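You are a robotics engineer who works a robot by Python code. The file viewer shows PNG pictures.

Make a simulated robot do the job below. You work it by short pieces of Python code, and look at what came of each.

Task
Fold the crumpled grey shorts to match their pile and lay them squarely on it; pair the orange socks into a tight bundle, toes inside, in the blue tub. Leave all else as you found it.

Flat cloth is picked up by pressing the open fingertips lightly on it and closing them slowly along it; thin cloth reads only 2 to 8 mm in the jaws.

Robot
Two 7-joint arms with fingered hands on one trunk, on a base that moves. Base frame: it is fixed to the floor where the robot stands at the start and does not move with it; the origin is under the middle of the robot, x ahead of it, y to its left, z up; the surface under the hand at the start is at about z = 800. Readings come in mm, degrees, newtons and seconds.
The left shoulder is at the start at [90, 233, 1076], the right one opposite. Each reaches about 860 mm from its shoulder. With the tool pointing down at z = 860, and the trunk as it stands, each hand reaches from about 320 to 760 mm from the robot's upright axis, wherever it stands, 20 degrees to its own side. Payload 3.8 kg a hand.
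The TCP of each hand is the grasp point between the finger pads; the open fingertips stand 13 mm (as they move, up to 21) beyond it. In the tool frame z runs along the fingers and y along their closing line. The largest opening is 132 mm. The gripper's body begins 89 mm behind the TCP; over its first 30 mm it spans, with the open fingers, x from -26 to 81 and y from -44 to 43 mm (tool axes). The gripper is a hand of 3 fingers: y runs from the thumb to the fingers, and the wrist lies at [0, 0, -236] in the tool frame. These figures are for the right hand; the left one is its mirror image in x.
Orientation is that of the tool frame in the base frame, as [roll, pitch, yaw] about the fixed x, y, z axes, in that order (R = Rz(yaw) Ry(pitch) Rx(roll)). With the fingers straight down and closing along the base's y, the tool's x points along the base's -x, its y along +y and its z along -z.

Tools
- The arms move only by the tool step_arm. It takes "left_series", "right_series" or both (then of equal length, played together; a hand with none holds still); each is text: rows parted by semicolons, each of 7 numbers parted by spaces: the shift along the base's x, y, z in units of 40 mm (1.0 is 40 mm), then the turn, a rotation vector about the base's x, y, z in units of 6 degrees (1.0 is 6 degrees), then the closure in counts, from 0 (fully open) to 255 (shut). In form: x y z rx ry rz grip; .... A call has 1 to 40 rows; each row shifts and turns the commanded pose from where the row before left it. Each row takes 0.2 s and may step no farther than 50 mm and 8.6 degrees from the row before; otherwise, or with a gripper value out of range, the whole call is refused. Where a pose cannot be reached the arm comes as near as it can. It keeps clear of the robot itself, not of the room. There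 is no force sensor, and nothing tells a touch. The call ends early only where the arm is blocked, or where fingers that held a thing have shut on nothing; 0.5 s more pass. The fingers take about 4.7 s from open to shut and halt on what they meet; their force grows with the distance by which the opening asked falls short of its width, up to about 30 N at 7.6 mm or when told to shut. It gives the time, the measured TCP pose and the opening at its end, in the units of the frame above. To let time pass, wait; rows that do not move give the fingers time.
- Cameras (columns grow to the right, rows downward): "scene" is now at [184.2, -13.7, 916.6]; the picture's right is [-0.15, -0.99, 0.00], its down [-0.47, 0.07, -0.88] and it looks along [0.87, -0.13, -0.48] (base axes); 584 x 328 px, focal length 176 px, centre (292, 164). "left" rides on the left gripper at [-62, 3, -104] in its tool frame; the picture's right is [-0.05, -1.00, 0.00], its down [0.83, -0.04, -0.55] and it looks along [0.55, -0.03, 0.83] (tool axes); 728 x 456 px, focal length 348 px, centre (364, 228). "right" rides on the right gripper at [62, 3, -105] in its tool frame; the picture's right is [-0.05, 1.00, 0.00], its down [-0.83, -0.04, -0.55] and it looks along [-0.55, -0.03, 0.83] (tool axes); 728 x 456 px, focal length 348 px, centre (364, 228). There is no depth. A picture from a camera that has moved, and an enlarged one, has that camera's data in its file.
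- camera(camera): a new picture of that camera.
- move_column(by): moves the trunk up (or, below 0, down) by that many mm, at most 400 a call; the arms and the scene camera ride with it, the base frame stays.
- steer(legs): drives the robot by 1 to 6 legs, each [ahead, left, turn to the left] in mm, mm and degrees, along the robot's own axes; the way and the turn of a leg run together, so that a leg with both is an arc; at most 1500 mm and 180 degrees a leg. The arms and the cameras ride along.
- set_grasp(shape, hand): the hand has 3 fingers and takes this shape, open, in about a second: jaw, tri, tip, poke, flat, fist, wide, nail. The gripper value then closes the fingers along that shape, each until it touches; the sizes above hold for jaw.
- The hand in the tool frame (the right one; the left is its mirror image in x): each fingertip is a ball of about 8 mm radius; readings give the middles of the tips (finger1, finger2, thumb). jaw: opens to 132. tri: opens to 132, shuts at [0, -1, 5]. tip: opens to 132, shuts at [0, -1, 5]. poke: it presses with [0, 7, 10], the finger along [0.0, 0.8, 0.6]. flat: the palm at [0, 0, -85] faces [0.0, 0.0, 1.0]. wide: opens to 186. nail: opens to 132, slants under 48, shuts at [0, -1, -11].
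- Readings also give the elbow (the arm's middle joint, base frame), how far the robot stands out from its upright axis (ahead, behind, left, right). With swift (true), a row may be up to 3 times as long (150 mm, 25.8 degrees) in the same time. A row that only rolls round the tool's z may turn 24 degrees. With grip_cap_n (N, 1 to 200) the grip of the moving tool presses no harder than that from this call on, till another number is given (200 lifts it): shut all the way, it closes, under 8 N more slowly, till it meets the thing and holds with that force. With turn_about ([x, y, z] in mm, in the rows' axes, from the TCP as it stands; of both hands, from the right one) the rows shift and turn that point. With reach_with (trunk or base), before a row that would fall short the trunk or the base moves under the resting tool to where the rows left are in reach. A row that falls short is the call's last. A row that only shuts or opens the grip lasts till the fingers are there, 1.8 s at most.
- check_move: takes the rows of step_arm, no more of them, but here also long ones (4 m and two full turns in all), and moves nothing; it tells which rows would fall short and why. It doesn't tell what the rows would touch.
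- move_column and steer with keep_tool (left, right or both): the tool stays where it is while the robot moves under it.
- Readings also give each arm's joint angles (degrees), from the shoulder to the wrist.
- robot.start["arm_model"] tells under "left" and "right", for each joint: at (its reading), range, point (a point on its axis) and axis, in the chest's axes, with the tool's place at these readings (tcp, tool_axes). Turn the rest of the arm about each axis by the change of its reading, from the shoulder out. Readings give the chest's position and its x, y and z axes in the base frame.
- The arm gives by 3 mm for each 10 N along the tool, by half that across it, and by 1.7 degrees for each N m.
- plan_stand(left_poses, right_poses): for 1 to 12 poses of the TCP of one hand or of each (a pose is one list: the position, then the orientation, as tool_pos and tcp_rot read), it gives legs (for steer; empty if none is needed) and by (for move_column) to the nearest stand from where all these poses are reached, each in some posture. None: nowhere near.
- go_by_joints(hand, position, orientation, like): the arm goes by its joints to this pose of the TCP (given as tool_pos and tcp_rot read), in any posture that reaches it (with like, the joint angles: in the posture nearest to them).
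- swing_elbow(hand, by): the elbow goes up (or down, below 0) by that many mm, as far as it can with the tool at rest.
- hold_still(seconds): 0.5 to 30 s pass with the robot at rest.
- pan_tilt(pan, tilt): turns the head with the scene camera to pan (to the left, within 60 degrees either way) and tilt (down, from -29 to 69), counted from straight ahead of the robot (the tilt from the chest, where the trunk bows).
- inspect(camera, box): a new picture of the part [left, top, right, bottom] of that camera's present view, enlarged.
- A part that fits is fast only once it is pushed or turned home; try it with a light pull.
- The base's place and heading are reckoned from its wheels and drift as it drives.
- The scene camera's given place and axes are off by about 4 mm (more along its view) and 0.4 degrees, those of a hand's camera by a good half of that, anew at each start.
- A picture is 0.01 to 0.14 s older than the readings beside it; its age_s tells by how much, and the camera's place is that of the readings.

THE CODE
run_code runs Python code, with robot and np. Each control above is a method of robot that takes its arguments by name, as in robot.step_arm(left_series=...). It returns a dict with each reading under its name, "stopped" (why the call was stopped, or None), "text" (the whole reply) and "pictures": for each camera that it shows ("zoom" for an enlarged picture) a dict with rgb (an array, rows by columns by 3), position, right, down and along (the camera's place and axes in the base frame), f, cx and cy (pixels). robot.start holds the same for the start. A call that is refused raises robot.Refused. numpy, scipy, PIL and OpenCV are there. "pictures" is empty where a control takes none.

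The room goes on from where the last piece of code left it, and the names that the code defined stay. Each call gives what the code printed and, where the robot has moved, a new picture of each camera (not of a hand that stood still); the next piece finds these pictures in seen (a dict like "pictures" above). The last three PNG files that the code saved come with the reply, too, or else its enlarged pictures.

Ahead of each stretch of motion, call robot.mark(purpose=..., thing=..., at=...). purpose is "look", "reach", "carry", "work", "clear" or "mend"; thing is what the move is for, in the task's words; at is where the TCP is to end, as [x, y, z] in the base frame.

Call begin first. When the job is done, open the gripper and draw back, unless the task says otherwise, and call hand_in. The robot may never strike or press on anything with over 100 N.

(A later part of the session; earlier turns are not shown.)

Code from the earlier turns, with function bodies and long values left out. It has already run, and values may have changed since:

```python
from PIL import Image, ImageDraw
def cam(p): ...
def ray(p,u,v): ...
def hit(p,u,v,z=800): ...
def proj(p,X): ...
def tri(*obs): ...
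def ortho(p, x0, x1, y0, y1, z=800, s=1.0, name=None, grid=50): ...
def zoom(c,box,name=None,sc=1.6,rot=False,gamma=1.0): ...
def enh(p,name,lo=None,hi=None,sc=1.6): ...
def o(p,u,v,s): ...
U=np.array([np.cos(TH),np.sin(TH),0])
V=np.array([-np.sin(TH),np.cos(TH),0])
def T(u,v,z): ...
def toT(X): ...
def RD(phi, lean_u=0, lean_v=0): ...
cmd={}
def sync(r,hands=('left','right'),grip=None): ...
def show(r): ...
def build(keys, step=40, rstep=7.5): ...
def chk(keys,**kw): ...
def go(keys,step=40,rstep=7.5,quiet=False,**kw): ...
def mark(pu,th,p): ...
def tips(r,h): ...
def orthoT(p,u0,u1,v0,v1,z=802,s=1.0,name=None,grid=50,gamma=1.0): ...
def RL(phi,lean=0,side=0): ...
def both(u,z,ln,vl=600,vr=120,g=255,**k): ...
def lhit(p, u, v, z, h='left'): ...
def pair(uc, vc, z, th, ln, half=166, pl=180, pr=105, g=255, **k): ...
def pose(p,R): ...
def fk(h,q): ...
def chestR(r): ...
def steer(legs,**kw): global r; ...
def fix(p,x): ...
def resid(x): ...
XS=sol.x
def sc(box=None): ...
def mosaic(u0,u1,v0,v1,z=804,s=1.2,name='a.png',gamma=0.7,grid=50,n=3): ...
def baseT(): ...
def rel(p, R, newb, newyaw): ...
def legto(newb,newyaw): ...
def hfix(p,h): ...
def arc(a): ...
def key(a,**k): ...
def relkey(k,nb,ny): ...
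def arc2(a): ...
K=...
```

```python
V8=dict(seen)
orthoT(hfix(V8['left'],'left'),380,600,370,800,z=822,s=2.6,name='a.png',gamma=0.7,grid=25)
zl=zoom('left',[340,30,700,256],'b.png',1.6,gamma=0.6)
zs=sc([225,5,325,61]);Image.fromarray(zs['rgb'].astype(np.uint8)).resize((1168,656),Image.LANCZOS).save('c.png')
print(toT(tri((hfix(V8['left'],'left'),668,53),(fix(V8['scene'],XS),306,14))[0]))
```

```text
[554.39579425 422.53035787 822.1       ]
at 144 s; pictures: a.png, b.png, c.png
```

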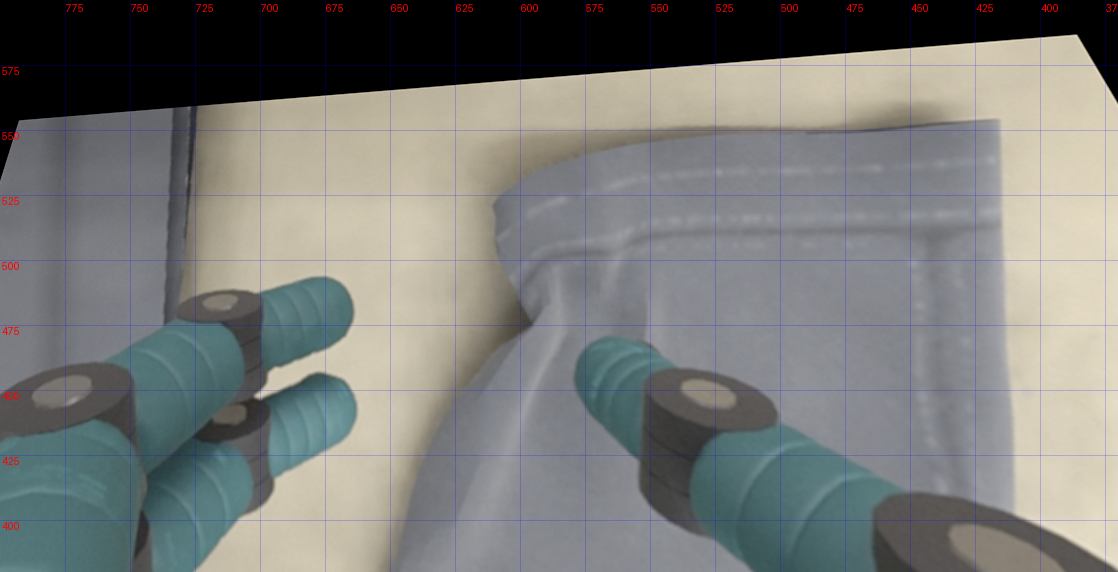

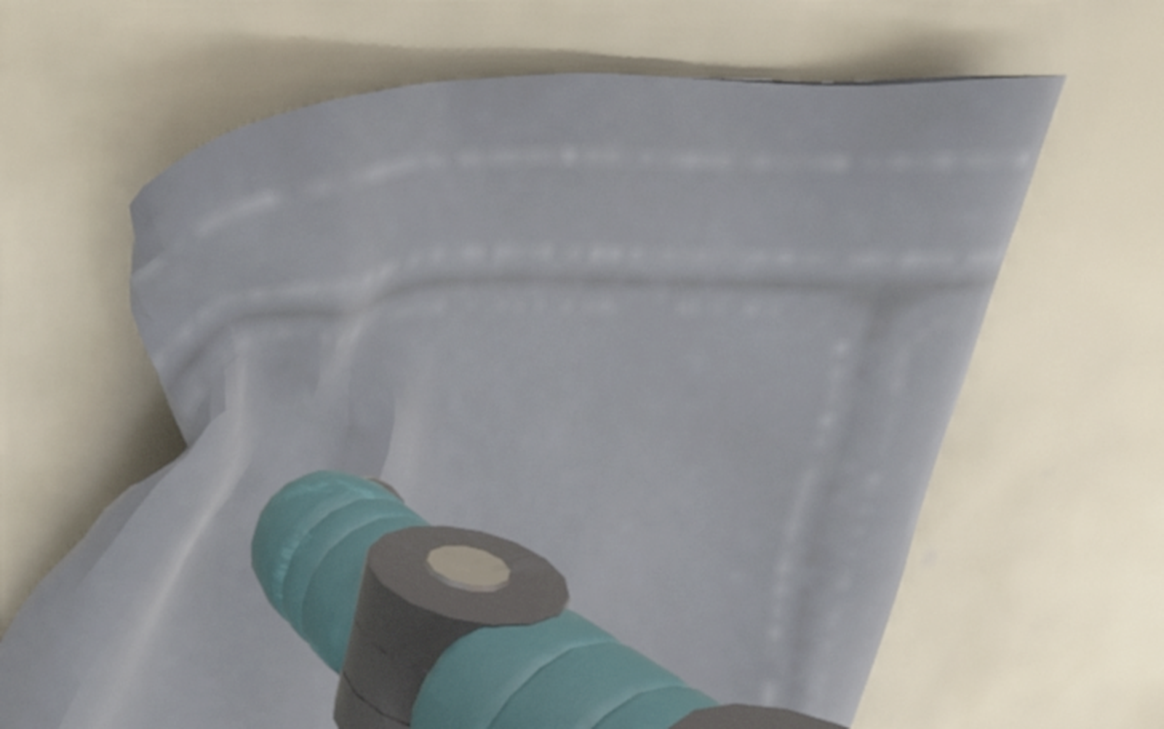

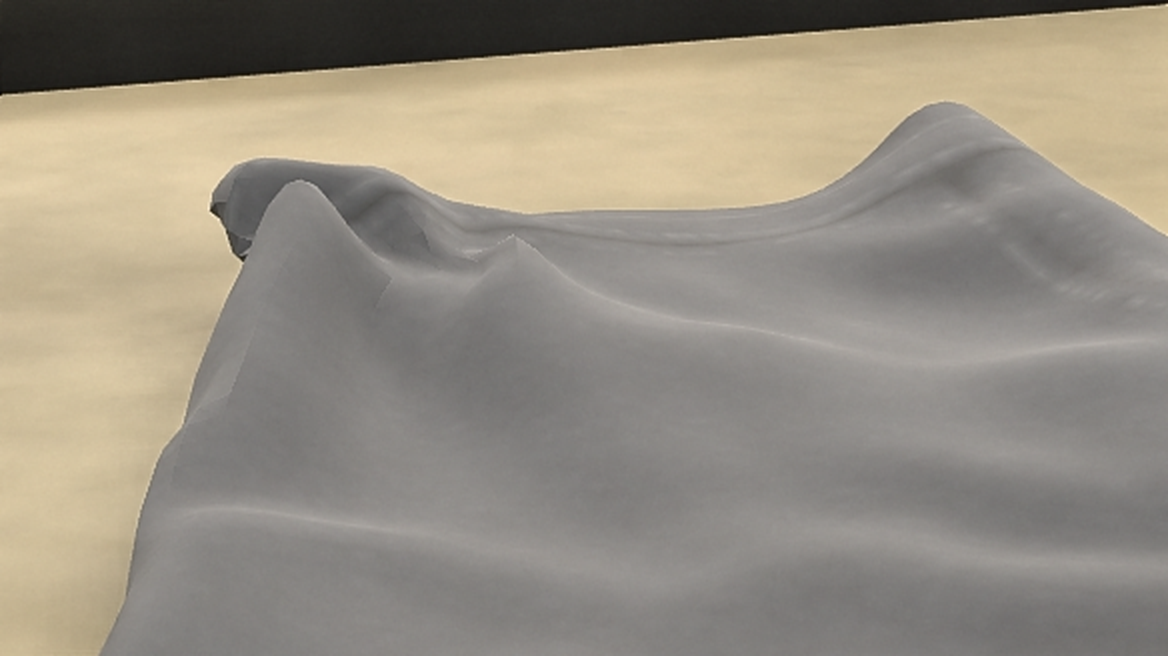

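```python
NB,NY=(-122,500),0
pl,Rl=rel(T(500,595,950),RD(360,4,-5),NB,NY);pr,Rr=rel(T(503,415,950),RD(180,4,5),NB,NY)
K=[dict(left=(pl,Rl,130),right=(pr,Rr,145))]
rr=chk(K,rstep=8.4);print(legto(NB,NY))
if 'every row is in reach' in rr['text']:
    mark('reach','grey shorts',T(503,415,895))
    r=go(K,rstep=8.4)
    r=steer([legto(NB,NY)])
    r=robot.move_column(by=-50);sync(r);show(r)
```

```text
18 rows: every row is in reach
left fingertips at the last pose, as now bent (base frame): [[739.0, 451.0, 946.0], [758.0, 436.0, 947.0], [787.0, 491.0, 943.0]]
right fingertips at the last pose, as now bent (base frame): [[666.0, 357.0, 947.0], [684.0, 342.0, 948.0], [637.0, 302.0, 943.0]]
[148.5378270556017, -236.90643073243893, 31.0]
t 148.4 stopped None base [224.8, 785.3, -39.1] chest [242.5, 767.5, 1121.3]
left T [381.2 526.7 950.5] err [0.1 0.9 0.5] 0.3 w 63.5 tips [[-12.3, 39.8, 5.8], [12.7, 39.4, 6.6], [-0.6, -41.3, 3.6]] q [108.0, 43.4, -69.0, 67.3, -88.5, 89.7, 137.9]
right T [290.1 371.4 950.2] err [-0.8  1.5  0.2] 0.1 w 56.3 tips [[11.9, 36.1, 4.8], [-11.7, 36.4, 5.3], [-0.3, -36.6, 4.8]] q [110.6, 41.3, -72.9, 64.8, 94.5, -87.5, -42.2]
t 151.2 stopped None base [261.8, 514.5, -7.2] chest [289.7, 508.0, 1121.4]
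left T [497.5 606.6 950.3] err [0. 0. 0.] 0.0 w 63.5 tips [[-12.3, 39.8, 5.8], [12.7, 39.4, 6.6], [-0.6, -41.3, 3.6]] q [108.0, 43.4, -69.0, 67.3, -88.5, 89.8, 137.6]
right T [502.5 426.2 950. ] err [0. 0. 0.] 0.0 w 56.3 tips [[11.9, 36.1, 4.8], [-11.7, 36.4, 5.3], [-0.3, -36.6, 4.8]] q [110.6, 41.4, -73.0, 64.9, 94.4, -87.4, -42.1]
base T [-126.  502.    0.] 0.9
t 152.4 stopped None base [261.9, 514.2, -7.2] chest [306.1, 505.1, 1068.1]
left T [497.7 605.9 901.9] err [0. 0. 0.] 0.0 w 63.5 tips [[-12.3, 39.8, 5.8], [12.7, 39.4, 6.6], [-0.6, -41.3, 3.6]] q [111.2, 46.4, -63.2, 73.1, -91.9, 93.9, 141.2]
right T [502.6 425.8 900.5] err [0. 0. 0.] 0.0 w 56.3 tips [[11.9, 36.1, 4.8], [-11.7, 36.4, 5.3], [-0.3, -36.6, 4.8]] q [102.8, 37.3, -43.4, 70.7, 72.0, -105.1, -40.5]
at 152 s; pictures: scene, right, left
```

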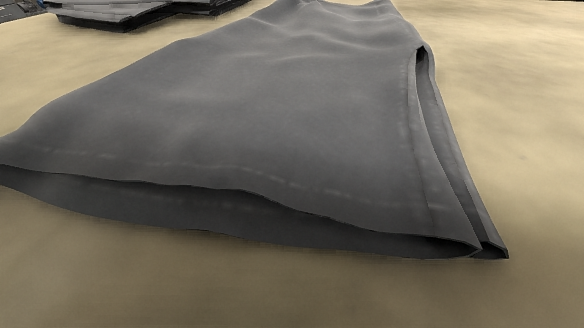

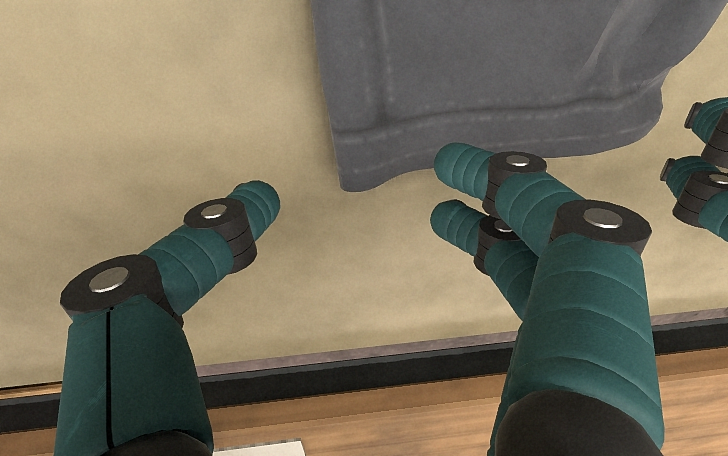

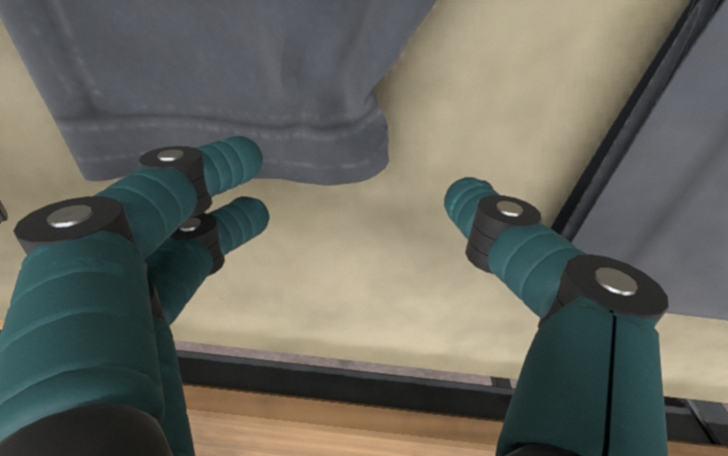

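```python
V9=dict(seen)
orthoT(hfix(V9['left'],'left'),420,600,380,700,z=820,s=3,name='a.png',gamma=0.7,grid=25)
orthoT(hfix(V9['right'],'right'),420,600,350,670,z=816,s=3,name='b.png',gamma=0.7,grid=25)
print(toT(tri((hfix(V9['left'],'left'),85,180),(hfix(V9['right'],'right'),343,190))[0]))
print(toT(tri((hfix(V9['left'],'left'),373,93),(hfix(V9['right'],'right'),668,70))[0]))
```

```text
[548.8668664  423.76362865 821.1       ]
[485.74618796 603.96762404 815.4       ]
at 152 s; pictures: a.png, b.png
```

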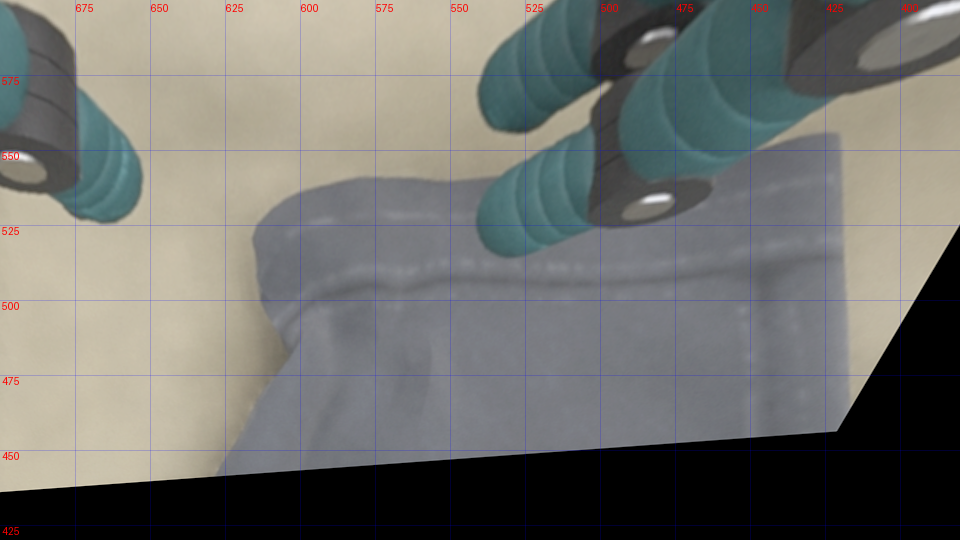

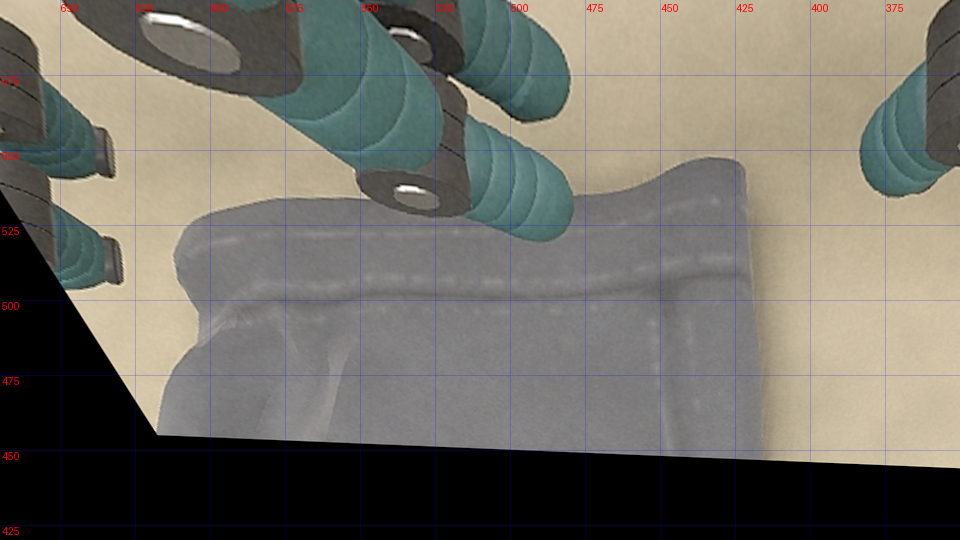

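```python
K1=[dict(left=(T(507,598,848),RD(360,2,-6),130),right=(T(505,413,845),RD(180,2,6),145),step=25),dict(left=(T(508,596,819),None,130),right=(T(506,414,813.5),None,145),n=3)]
K2=[dict(left=(T(508,568,812.5),RD(360,2,-9),255),right=(T(506,437,807),RD(180,2,9),255),n=13,ramp=True),dict(left=(None,None,255),right=(None,None,255),n=1)]
rr=chk(K1+K2)
if 'every row is in reach' in rr['text']:
    mark('reach','grey shorts',T(506,414,813))
    r=go(K1)
```

```text
20 rows: every row is in reach
left fingertips at the last pose, as now bent (base frame): [[882.0, 453.0, 810.0], [906.0, 450.0, 811.0], [905.0, 531.0, 800.0]]
right fingertips at the last pose, as now bent (base frame): [[872.0, 400.0, 806.0], [895.0, 396.0, 807.0], [873.0, 327.0, 797.0]]
t 154.1 stopped None base [261.9, 514.2, -7.2] chest [306.0, 505.1, 1068.2]
left T [507.7 596.4 820. ] err [-0.2  0.4  1. ] 0.5 w 63.4 tips [[-12.3, 39.8, 5.8], [12.7, 39.4, 6.6], [-0.6, -41.3, 3.6]] q [105.2, 41.7, -65.5, 67.2, -94.6, 87.2, 136.9]
right T [506.5 414.  813.1] err [ 0.5 -0.1 -0.4] 0.4 w 56.3 tips [[11.9, 36.1, 4.8], [-11.7, 36.4, 5.3], [-0.3, -36.6, 4.8]] q [94.8, 36.4, -45.0, 68.9, 68.8, -97.9, -43.2]
at 154 s; pictures: scene, right, left
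```

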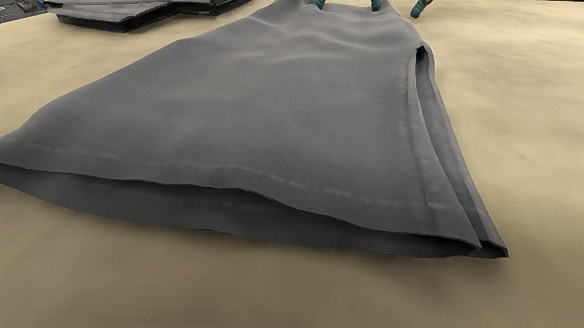

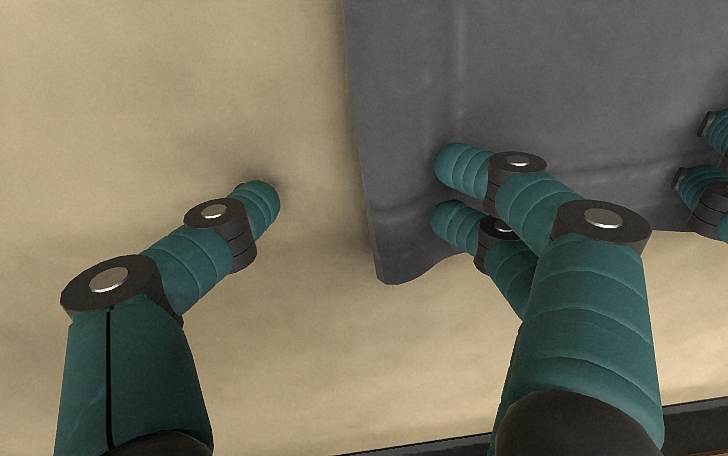

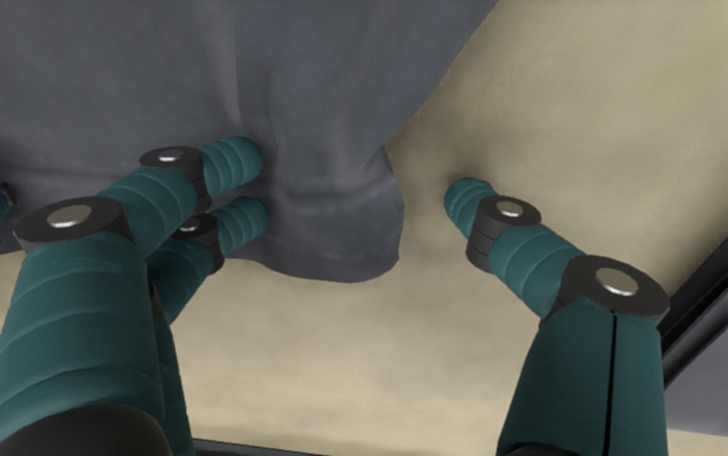

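```python
r=go([dict(left=(T(508,595,816),None,130),right=(T(506,415,809.5),None,145),n=2)])
K2=[dict(left=(T(508,568,810.5),RD(360,2,-9),255),right=(T(506,437,804.5),RD(180,2,9),255),n=13,ramp=True),dict(left=(None,None,255),right=(None,None,255),n=1)]
r=go(K2)
```

```text
t 155.0 stopped None base [262.0, 514.2, -7.2] chest [305.5, 505.0, 1068.0]
left T [507.8 595.4 819.3] err [-0.2  0.4  3.3] 0.8 w 65.0 tips [[-11.5, 39.8, 5.0], [12.3, 41.0, 5.1], [-0.6, -41.1, 4.7]] q [105.3, 41.3, -65.7, 66.8, -94.9, 87.3, 137.0]
right T [506.3 414.5 812.6] err [ 0.2 -0.6  3.1] 0.7 w 56.8 tips [[11.9, 36.1, 4.8], [-11.7, 36.4, 5.3], [0.2, -38.5, 3.8]] q [94.9, 36.2, -45.2, 68.8, 68.5, -98.0, -43.0]
t 158.2 stopped None base [262.0, 514.1, -7.2] chest [304.9, 505.3, 1068.0]
left T [508.5 568.4 816.3] err [0.5 0.3 5.8] 0.3 w 12.2 tips [[-11.6, 8.2, 1.8], [12.1, 9.6, 3.1], [-0.7, -3.3, 0.1]] q [104.7, 39.2, -64.4, 65.4, -94.0, 84.7, 137.4]
right T [505.6 436.8 809.4] err [-0.4 -0.1  4.9] 0.0 w 9.3 tips [[12.7, 7.3, 3.1], [-12.3, 7.5, 2.5], [0.4, -3.6, -0.7]] q [94.5, 34.3, -44.0, 67.5, 69.2, -95.8, -43.2]
at 158 s; pictures: scene, right, left
```

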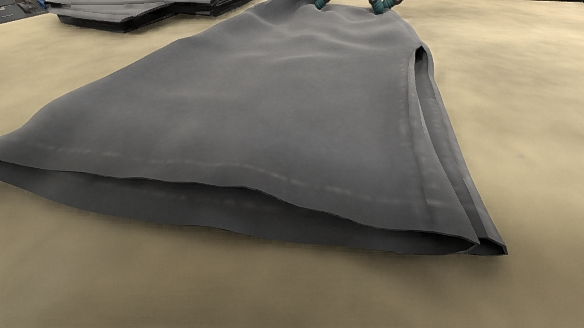

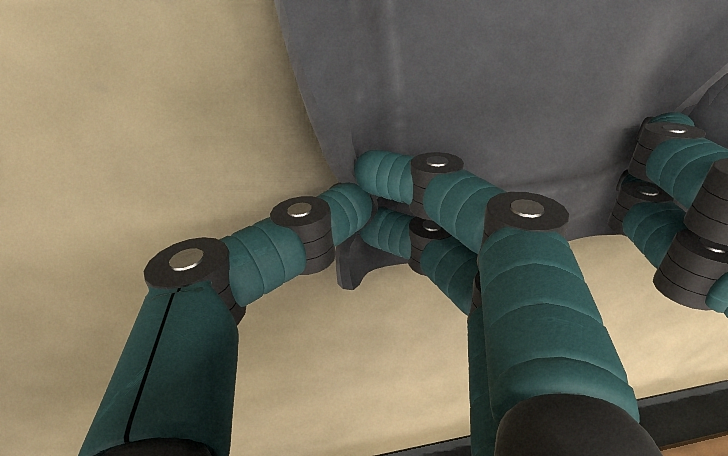

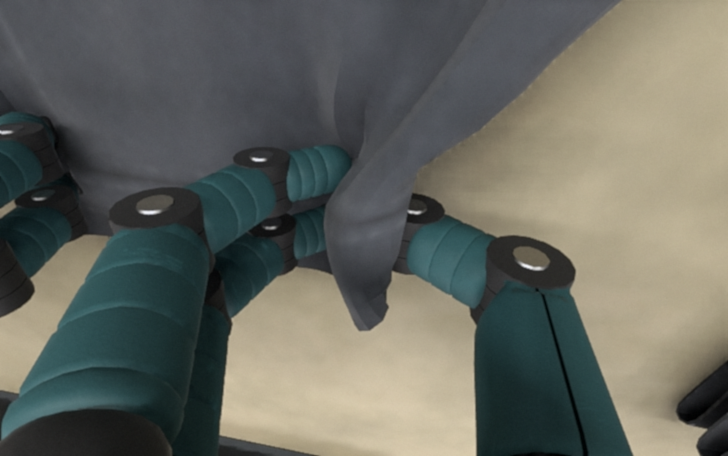

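```python
K=[dict(left=(T(506,570,840),RD(355,2,-9),255),right=(T(504,436,835),RD(185,2,9),255),step=12),
   dict(left=(T(460,574,985),RD(285,8,-6),255),right=(T(458,434,980),RD(255,8,6),255),step=22)]
rr=chk(K)
if 'every row is in reach' in rr['text']:
    mark('carry','grey shorts',T(458,434,980))
    r=go(K)
    r=robot.pan_tilt(pan=5,tilt=12)
```

```text
13 rows: every row is in reach
left fingertips at the last pose, as now bent (base frame): [[842.0, 513.0, 979.0], [845.0, 490.0, 981.0], [856.0, 504.0, 985.0]]
right fingertips at the last pose, as now bent (base frame): [[819.0, 359.0, 974.0], [828.0, 381.0, 977.0], [833.0, 365.0, 980.0]]
t 161.3 stopped None base [262.0, 514.2, -7.2] chest [307.0, 505.1, 1067.1]
left T [459.7 570.4 984.4] err [-0.8 -3.6 -0.6] 0.6 w 5.4 tips [[-11.8, 9.2, 3.6], [11.7, 8.1, 3.0], [-0.6, -2.5, 0.0]] q [118.0, 48.4, -59.8, 83.0, -88.5, 98.0, 76.3]
right T [457.  438.4 979.5] err [-0.4  4.5 -0.5] 0.5 w 5.4 tips [[11.7, 9.5, 4.1], [-12.3, 7.5, 2.5], [0.0, -2.2, -0.1]] q [114.2, 47.7, -54.4, 85.3, 87.8, -101.2, -101.1]
at 163 s; pictures: scene, right, left
```

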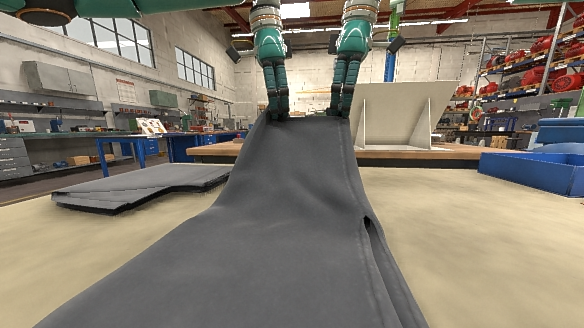

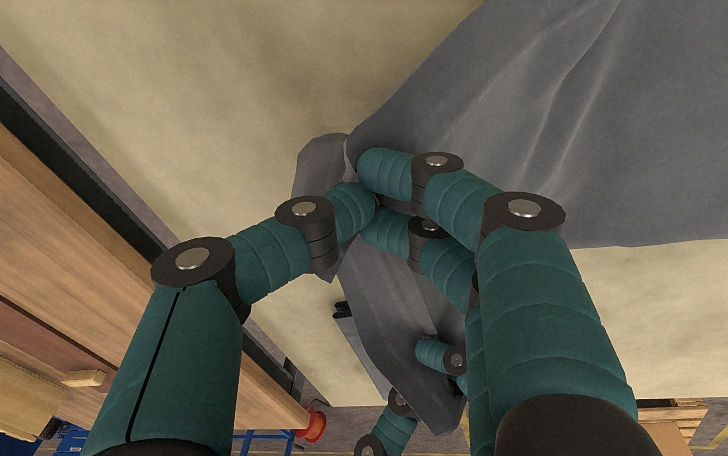

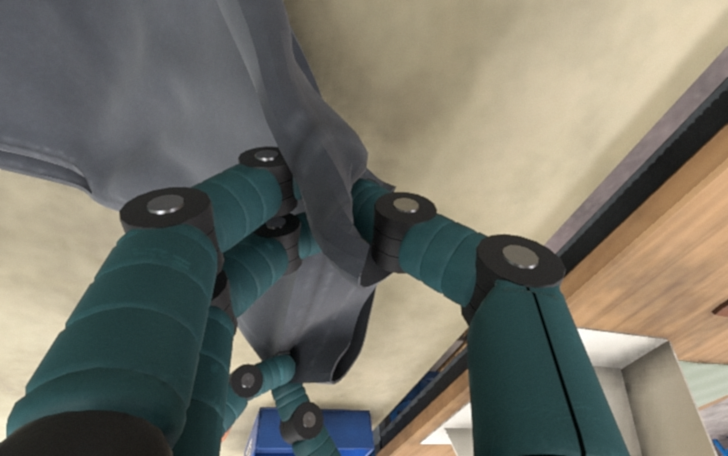

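```python
mark('carry','grey shorts',T(370,440,1310))
K=[dict(left=(T(440,569,1030),RD(280,10,-6),255),right=(T(438,441,1026),RD(260,10,6),255),step=22)]
r=go(K,quiet=True)
r=robot.move_column(by=110);sync(r);show(r)
K=[dict(left=(T(380,568,1240),RD(278,22,-6),255),right=(T(378,441,1236),RD(262,22,6),255),step=25),dict(left=(T(380,568,1318),RD(278,30,-6),255),right=(T(378,441,1314),RD(262,30,6),255),step=22)]
rr=chk(K)
if 'every row is in reach' in rr['text']:
    r=go(K)
    z=zoom('scene',[130,0,450,260],'a.png',2,gamma=0.6)
```

```text
t 165.9 stopped None base [262.0, 514.1, -7.2] chest [250.8, 512.1, 1181.4]
left T [ 442.3  567.6 1133.4] err [0. 0. 0.] 0.0 w 5.1 tips [[-12.0, 7.9, 4.3], [11.7, 8.1, 3.0], [-0.6, -2.5, 0.0]] q [104.9, 39.4, -62.9, 69.1, -87.3, 95.9, 63.5]
right T [ 439.2  441.5 1130.1] err [0. 0. 0.] 0.0 w 5.0 tips [[12.1, 7.3, 3.5], [-12.3, 7.5, 2.5], [0.0, -2.2, -0.1]] q [96.4, 34.3, -45.6, 70.8, 78.6, -106.8, -114.8]
9 rows: every row is in reach
left fingertips at the last pose, as now bent (base frame): [[765.0, 521.0, 1313.0], [764.0, 497.0, 1318.0], [772.0, 510.0, 1324.0]]
right fingertips at the last pose, as now bent (base frame): [[744.0, 375.0, 1310.0], [749.0, 398.0, 1315.0], [753.0, 383.0, 1320.0]]
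t 168.3 stopped None base [261.9, 514.2, -7.2] chest [248.9, 512.4, 1181.4]
left T [ 377.9  567.7 1322.7] err [-2.1  0.   4.7] 0.4 w 5.1 tips [[-12.0, 7.9, 4.3], [11.7, 8.1, 3.0], [-0.6, -2.5, 0.0]] q [121.1, 47.9, -56.9, 83.2, -89.4, 102.5, 72.7]
right T [ 376.7  441.  1318.8] err [-1.3  0.2  4.8] 0.5 w 4.8 tips [[12.1, 7.3, 3.5], [-12.3, 7.5, 2.5], [0.0, -2.2, -0.1]] q [120.7, 48.6, -57.0, 85.1, 90.6, -102.2, -104.6]
at 168 s; pictures: scene, right, left, a.png
```

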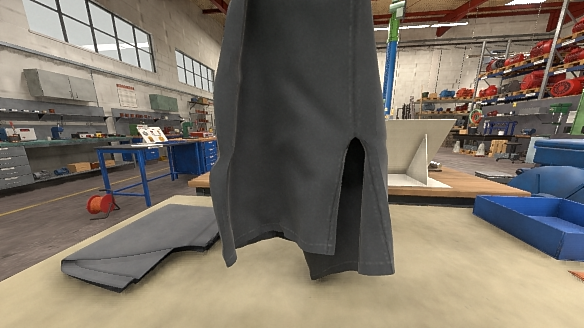

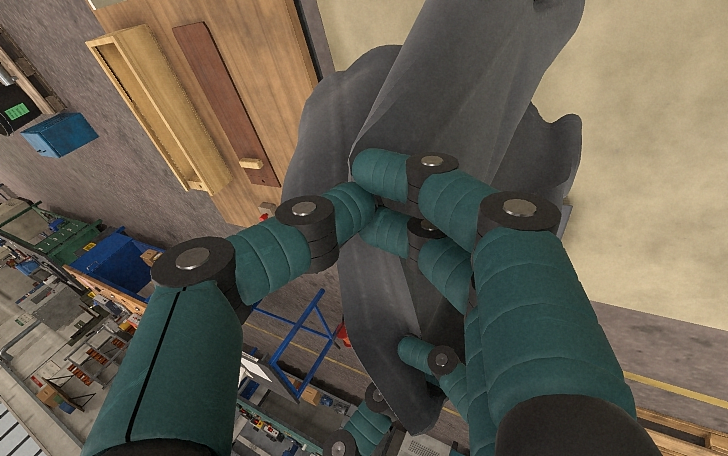

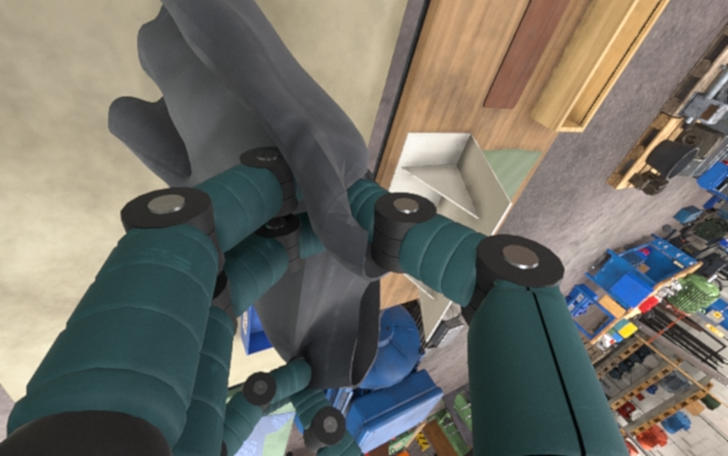

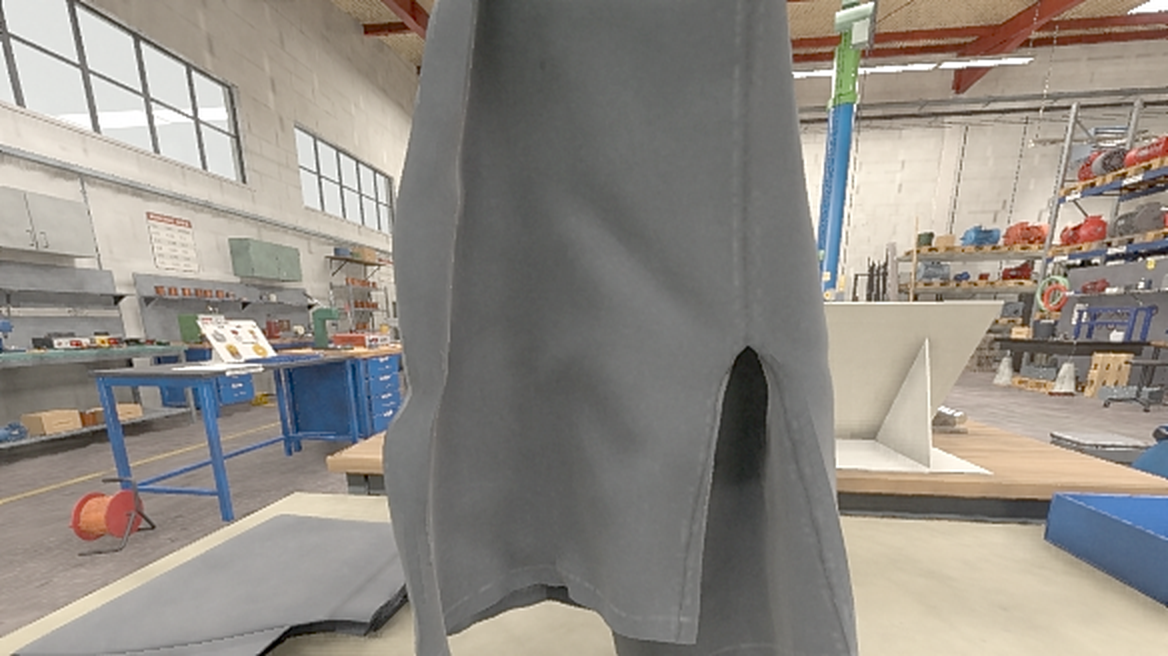

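```python
z=zoom('left',[80,0,500,456],'a.png',1.6,gamma=0.55)
z=zoom('right',[250,0,620,456],'b.png',1.6,gamma=0.55)
mark('look','grey shorts',cmd['right'][0])
r=robot.pan_tilt(pan=0,tilt=-5)
z=zoom('scene',[150,0,434,328],'c.png',2,gamma=0.55)
```

```text
at 174 s; pictures: scene, a.png, b.png, c.png
```

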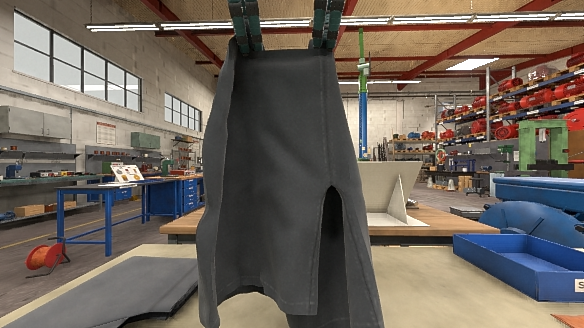

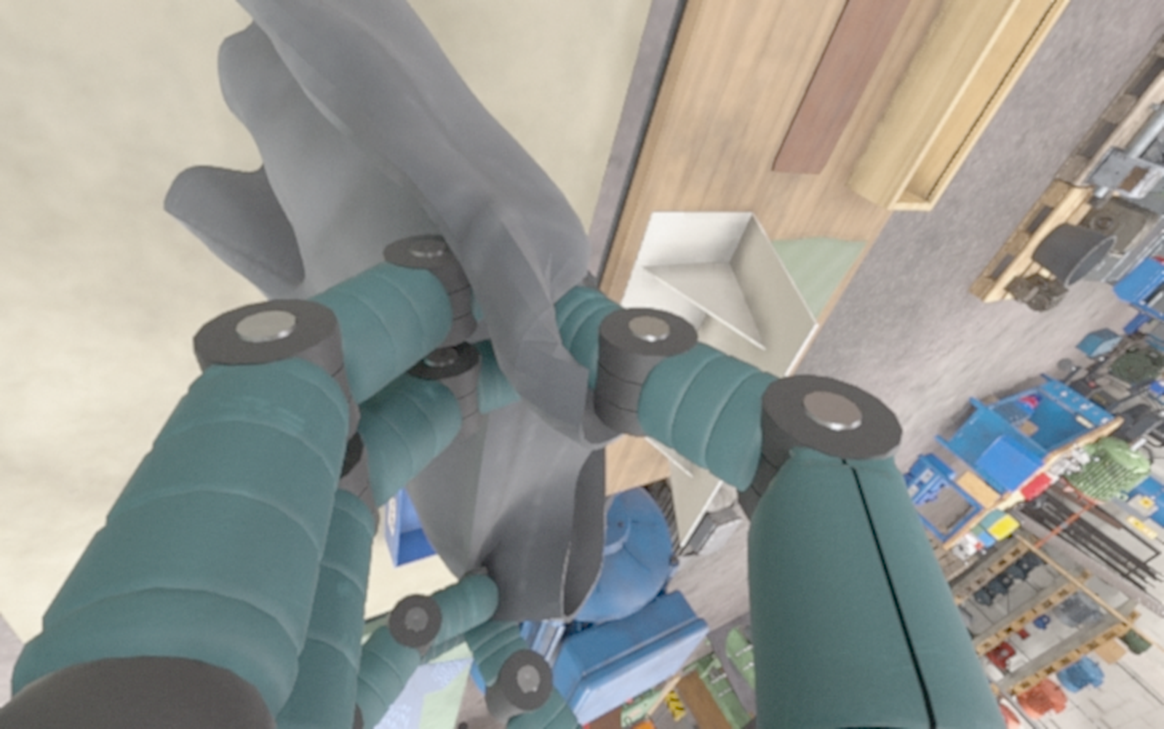

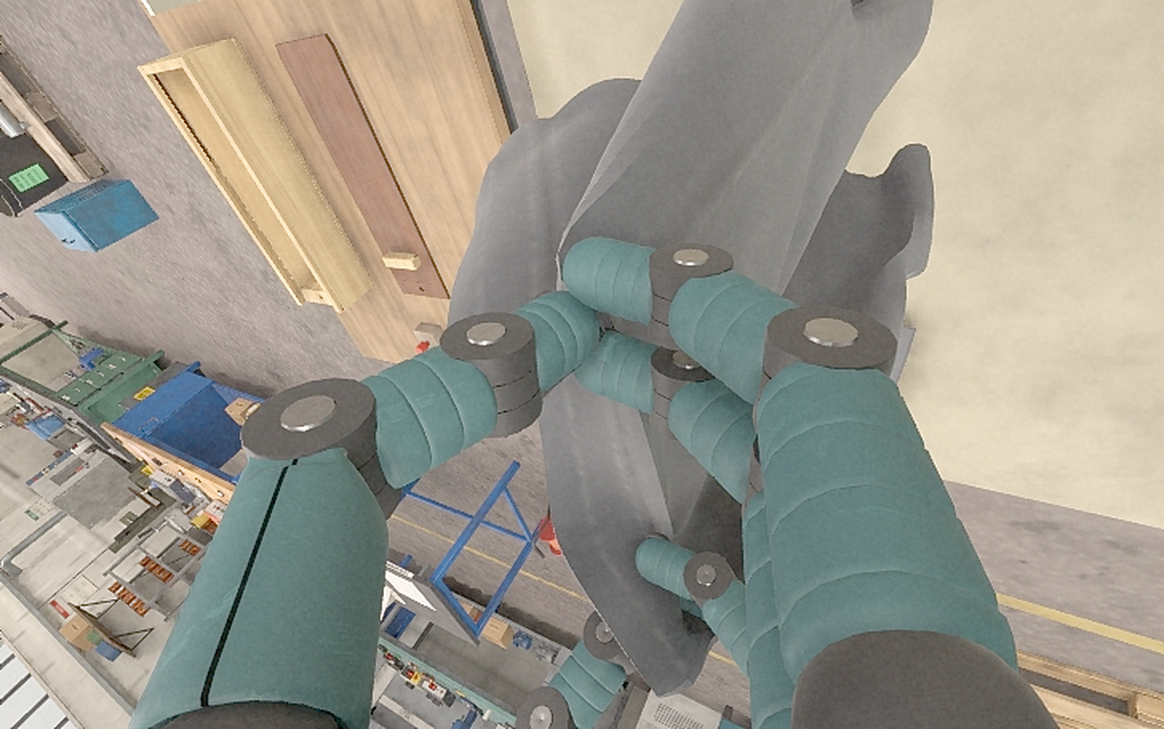

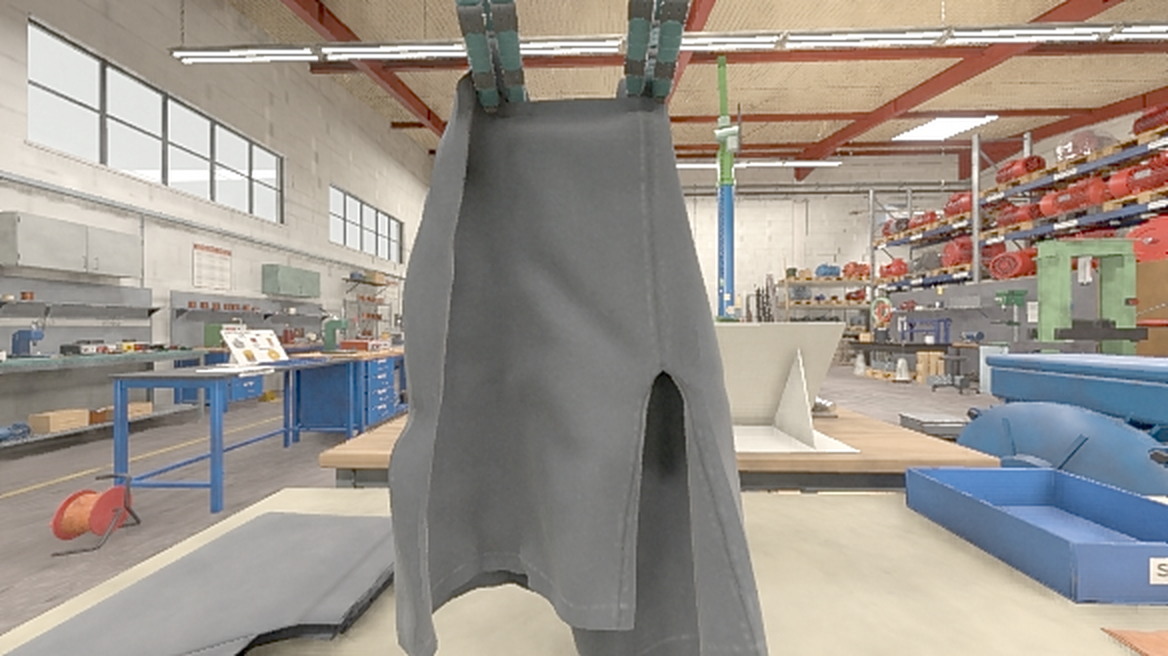

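```python
mark('mend','grey shorts',T(370,300,1290))
K=[dict(left=(None,None,255),right=(T(378,470,1300),RD(262,25,6),255),step=15),dict(right=(None,None,150),n=1),
   dict(left=(T(380,572,1345),RD(278,36,-6),255),right=(T(375,445,1350),RD(264,22,15),140),step=20),
   dict(left=(T(380,590,1385),RD(278,42,-6),255),right=(T(360,310,1300),RD(268,12,35),120),step=30)]
rr=chk(K)
if 'every row is in reach' in rr['text']:
    r=go(K)
    r=robot.hold_still(seconds=1.0)
    z=zoom('scene',[130,0,414,328],'c.png',2,gamma=0.55)
```

```text
12 rows: every row is in reach
left fingertips at the last pose, as now bent (base frame): [[770.0, 542.0, 1379.0], [769.0, 519.0, 1385.0], [775.0, 532.0, 1391.0]]
right fingertips at the last pose, as now bent (base frame): [[707.0, 251.0, 1294.0], [710.0, 270.0, 1308.0], [716.0, 256.0, 1305.0]]
t 177.9 stopped None base [261.9, 514.1, -7.2] chest [248.4, 512.4, 1182.2]
left T [ 377.8  590.8 1389.5] err [-2.   1.1  4.5] 0.3 w 5.1 tips [[-12.0, 7.9, 4.3], [11.7, 8.1, 3.0], [-0.6, -2.5, 0.0]] q [125.4, 52.1, -55.9, 85.5, -95.1, 101.3, 71.3]
right T [ 358.6  309.8 1304.9] err [-1.4  0.   4.9] 0.5 w 69.0 tips [[12.3, 43.4, 4.3], [-11.5, 41.7, 5.3], [0.1, -43.6, 3.5]] q [97.6, 70.0, -38.4, 82.8, 116.5, -96.8, -124.0]
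at 179 s; pictures: scene, right, left, c.png
```

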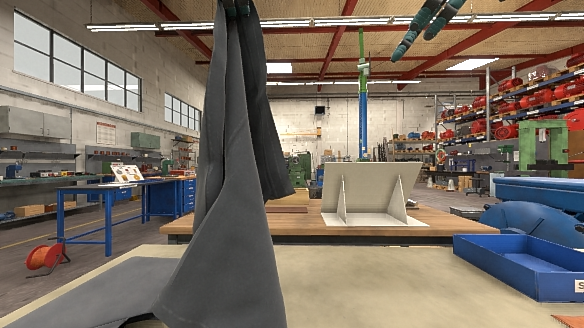

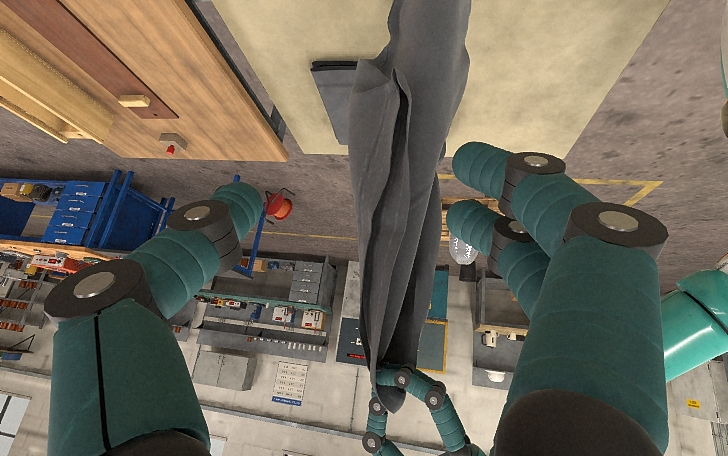

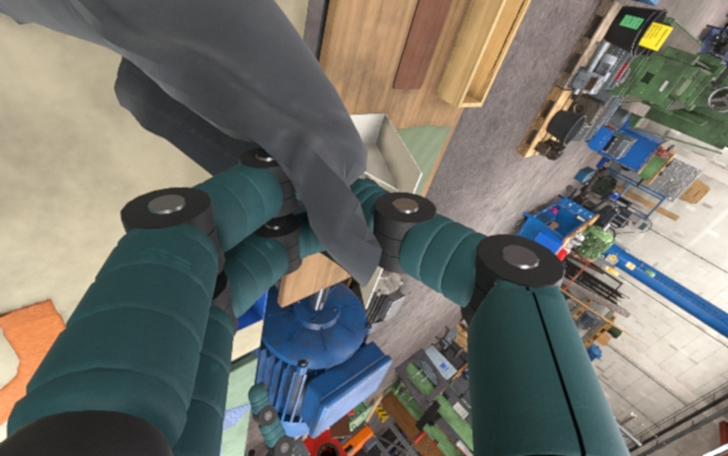

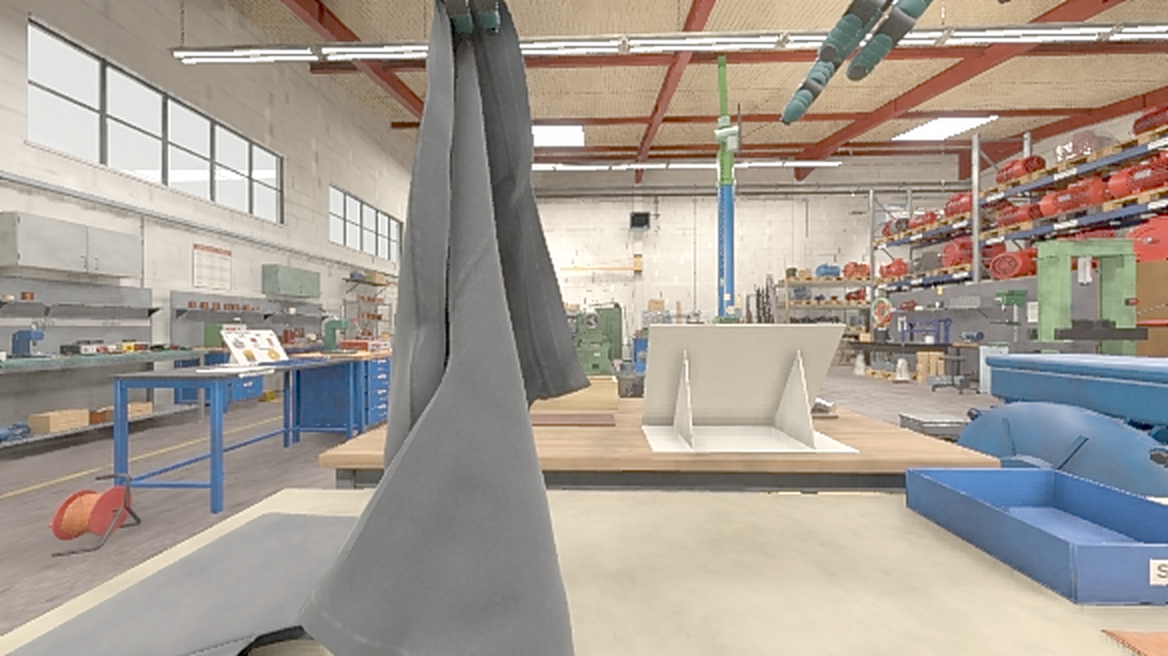

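```python
za=sc([235,140,335,215]);Image.fromarray((255*(za['rgb']/255.)**0.55).astype(np.uint8)).resize((1168,656),Image.LANCZOS).save('a.png')
zb=hfix(zoom('right',[310,20,490,180],'b.png',1.6,gamma=0.55),'right')
```

```text
at 182 s; pictures: a.png, b.png
```

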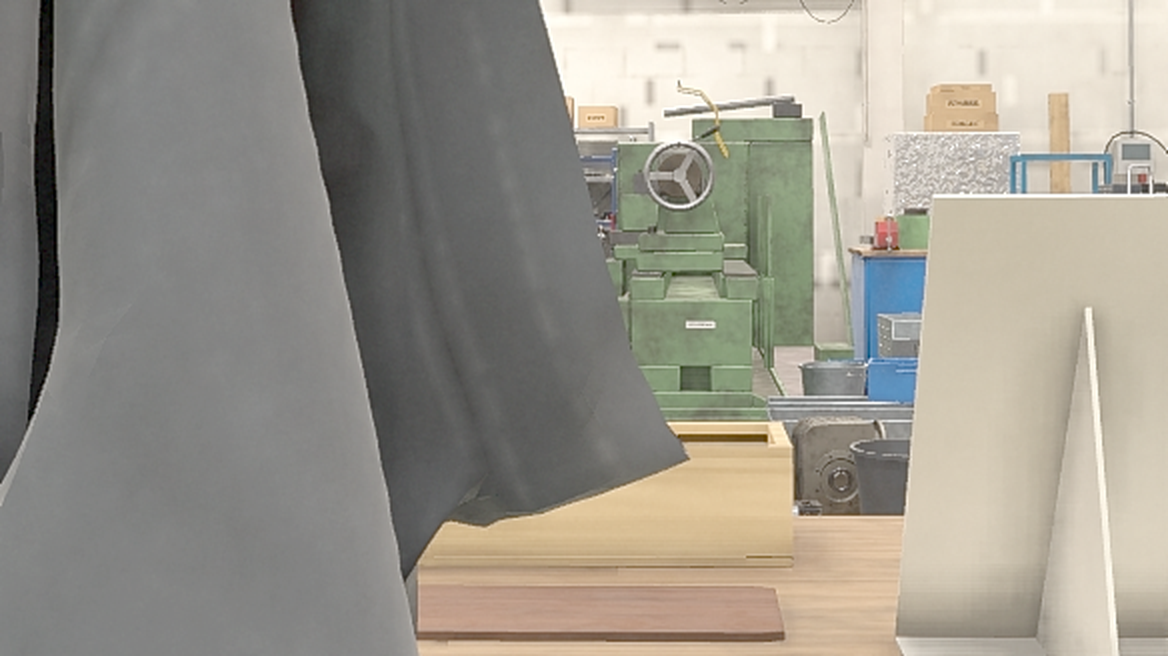

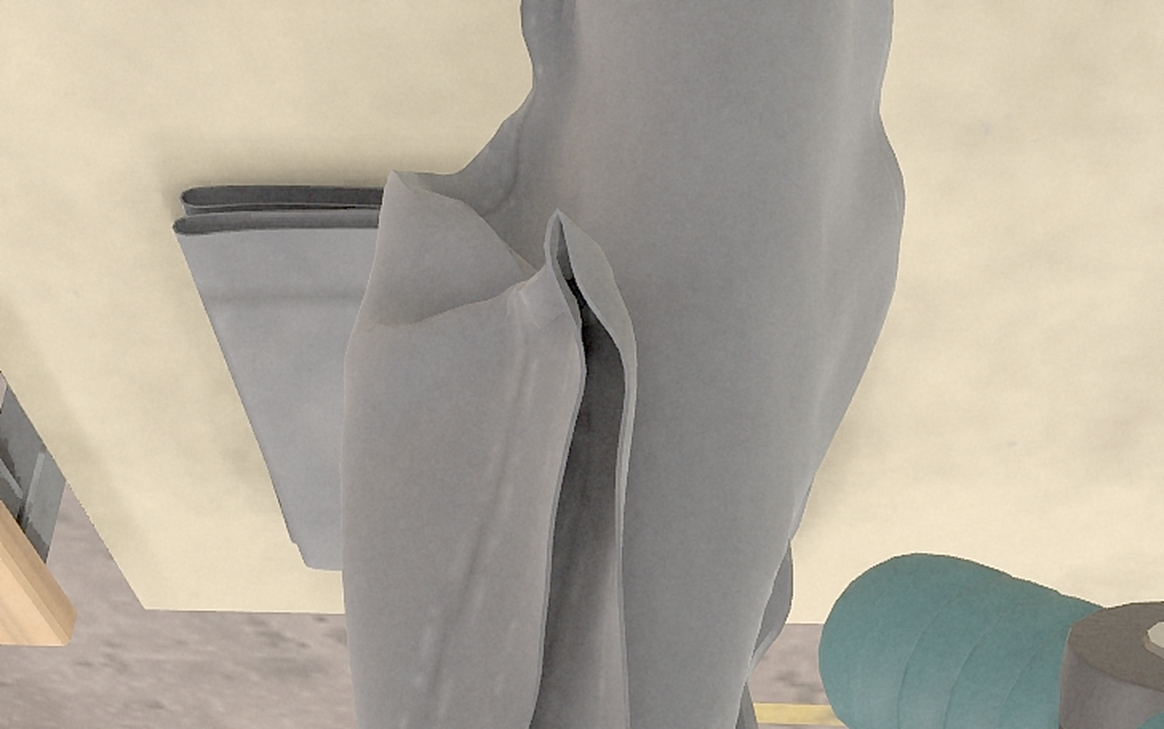

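```python
X,res=tri(o(za,688,458,2),o(zb,558,210,1.6));cT=toT(X);print(cT,res)
def onplane_v(p,u,v,vv):
    d=ray(p,u,v);o_=np.array(p['position']);t=(vv-toT(o_)[1])/(d@V);return toT(o_+t*d).round()
def onplane_u(p,u,v,uu):
    d=ray(p,u,v);o_=np.array(p['position']);t=(uu-toT(o_)[0])/(d@U);return toT(o_+t*d).round()
for a in [(625,320),(545,0),(485,525)]: print('edge',onplane_u(za,a[0]/2,a[1]/2,cT[0]))
for a in [(583,360),(635,370),(550,560),(622,560),(510,290)]: print('zb',a,onplane_v(zb,a[0]/1.6,a[1]/1.6,cT[1]+20))
for uu in (330,360):print('front fold',onplane_u(za,385/2,500/2,uu))
```

```text
[ 387.53944812  489.1850633  1062.6       ] [2.7 2.7]
edge [ 388.  504. 1093.]
edge [ 388.  519. 1158.]
edge [ 388.  532. 1051.]
zb (583, 360) [ 381.  509. 1086.]
zb (635, 370) [ 368.  509. 1089.]
zb (550, 560) [ 383.  509. 1142.]
zb (622, 560) [ 367.  509. 1142.]
zb (510, 290) [ 401.  509. 1063.]
front fold [ 330.  542. 1067.]
front fold [ 360.  547. 1062.]
at 182 s; pictures: none, as the robot has not moved
```

```python
mark('mend','grey shorts',T(385,517,1075))
K=[dict(right=(T(384,430,1090),RD(270,0,78),130),step=35)]
rr=chk(K+[dict(right=(T(385,517,1072),None,130))])
if 'every row is in reach' in rr['text']:
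    r=go(K)
    za=sc([235,120,375,225]);Image.fromarray((255*(za['rgb']/255.)**0.55).astype(np.uint8)).resize((1168,656),Image.LANCZOS).save('a.png')
```

```text
10 rows: every row is in reach
right fingertips at the last pose, as now bent (base frame): [[726.0, 467.0, 1064.0], [728.0, 472.0, 1088.0], [812.0, 456.0, 1076.0]]
t 183.7 stopped None base [261.9, 514.2, -7.2] chest [249.9, 512.3, 1181.1]
left T [ 377.9  590.4 1389.4] err [-2.   0.7  4.4] 0.3 w 5.1 tips [[-12.0, 7.9, 4.3], [11.7, 8.1, 3.0], [-0.6, -2.5, 0.0]] q [125.9, 52.1, -55.7, 85.5, -95.0, 101.6, 71.4]
right T [ 382.7  430.9 1094.7] err [-1.2  1.1  4.7] 0.5 w 64.2 tips [[11.7, 40.0, 4.9], [-12.3, 40.1, 5.3], [0.5, -40.9, 4.3]] q [53.7, 51.3, -28.8, 89.1, 131.5, -61.5, -153.2]
at 184 s; pictures: scene, right, a.png
```

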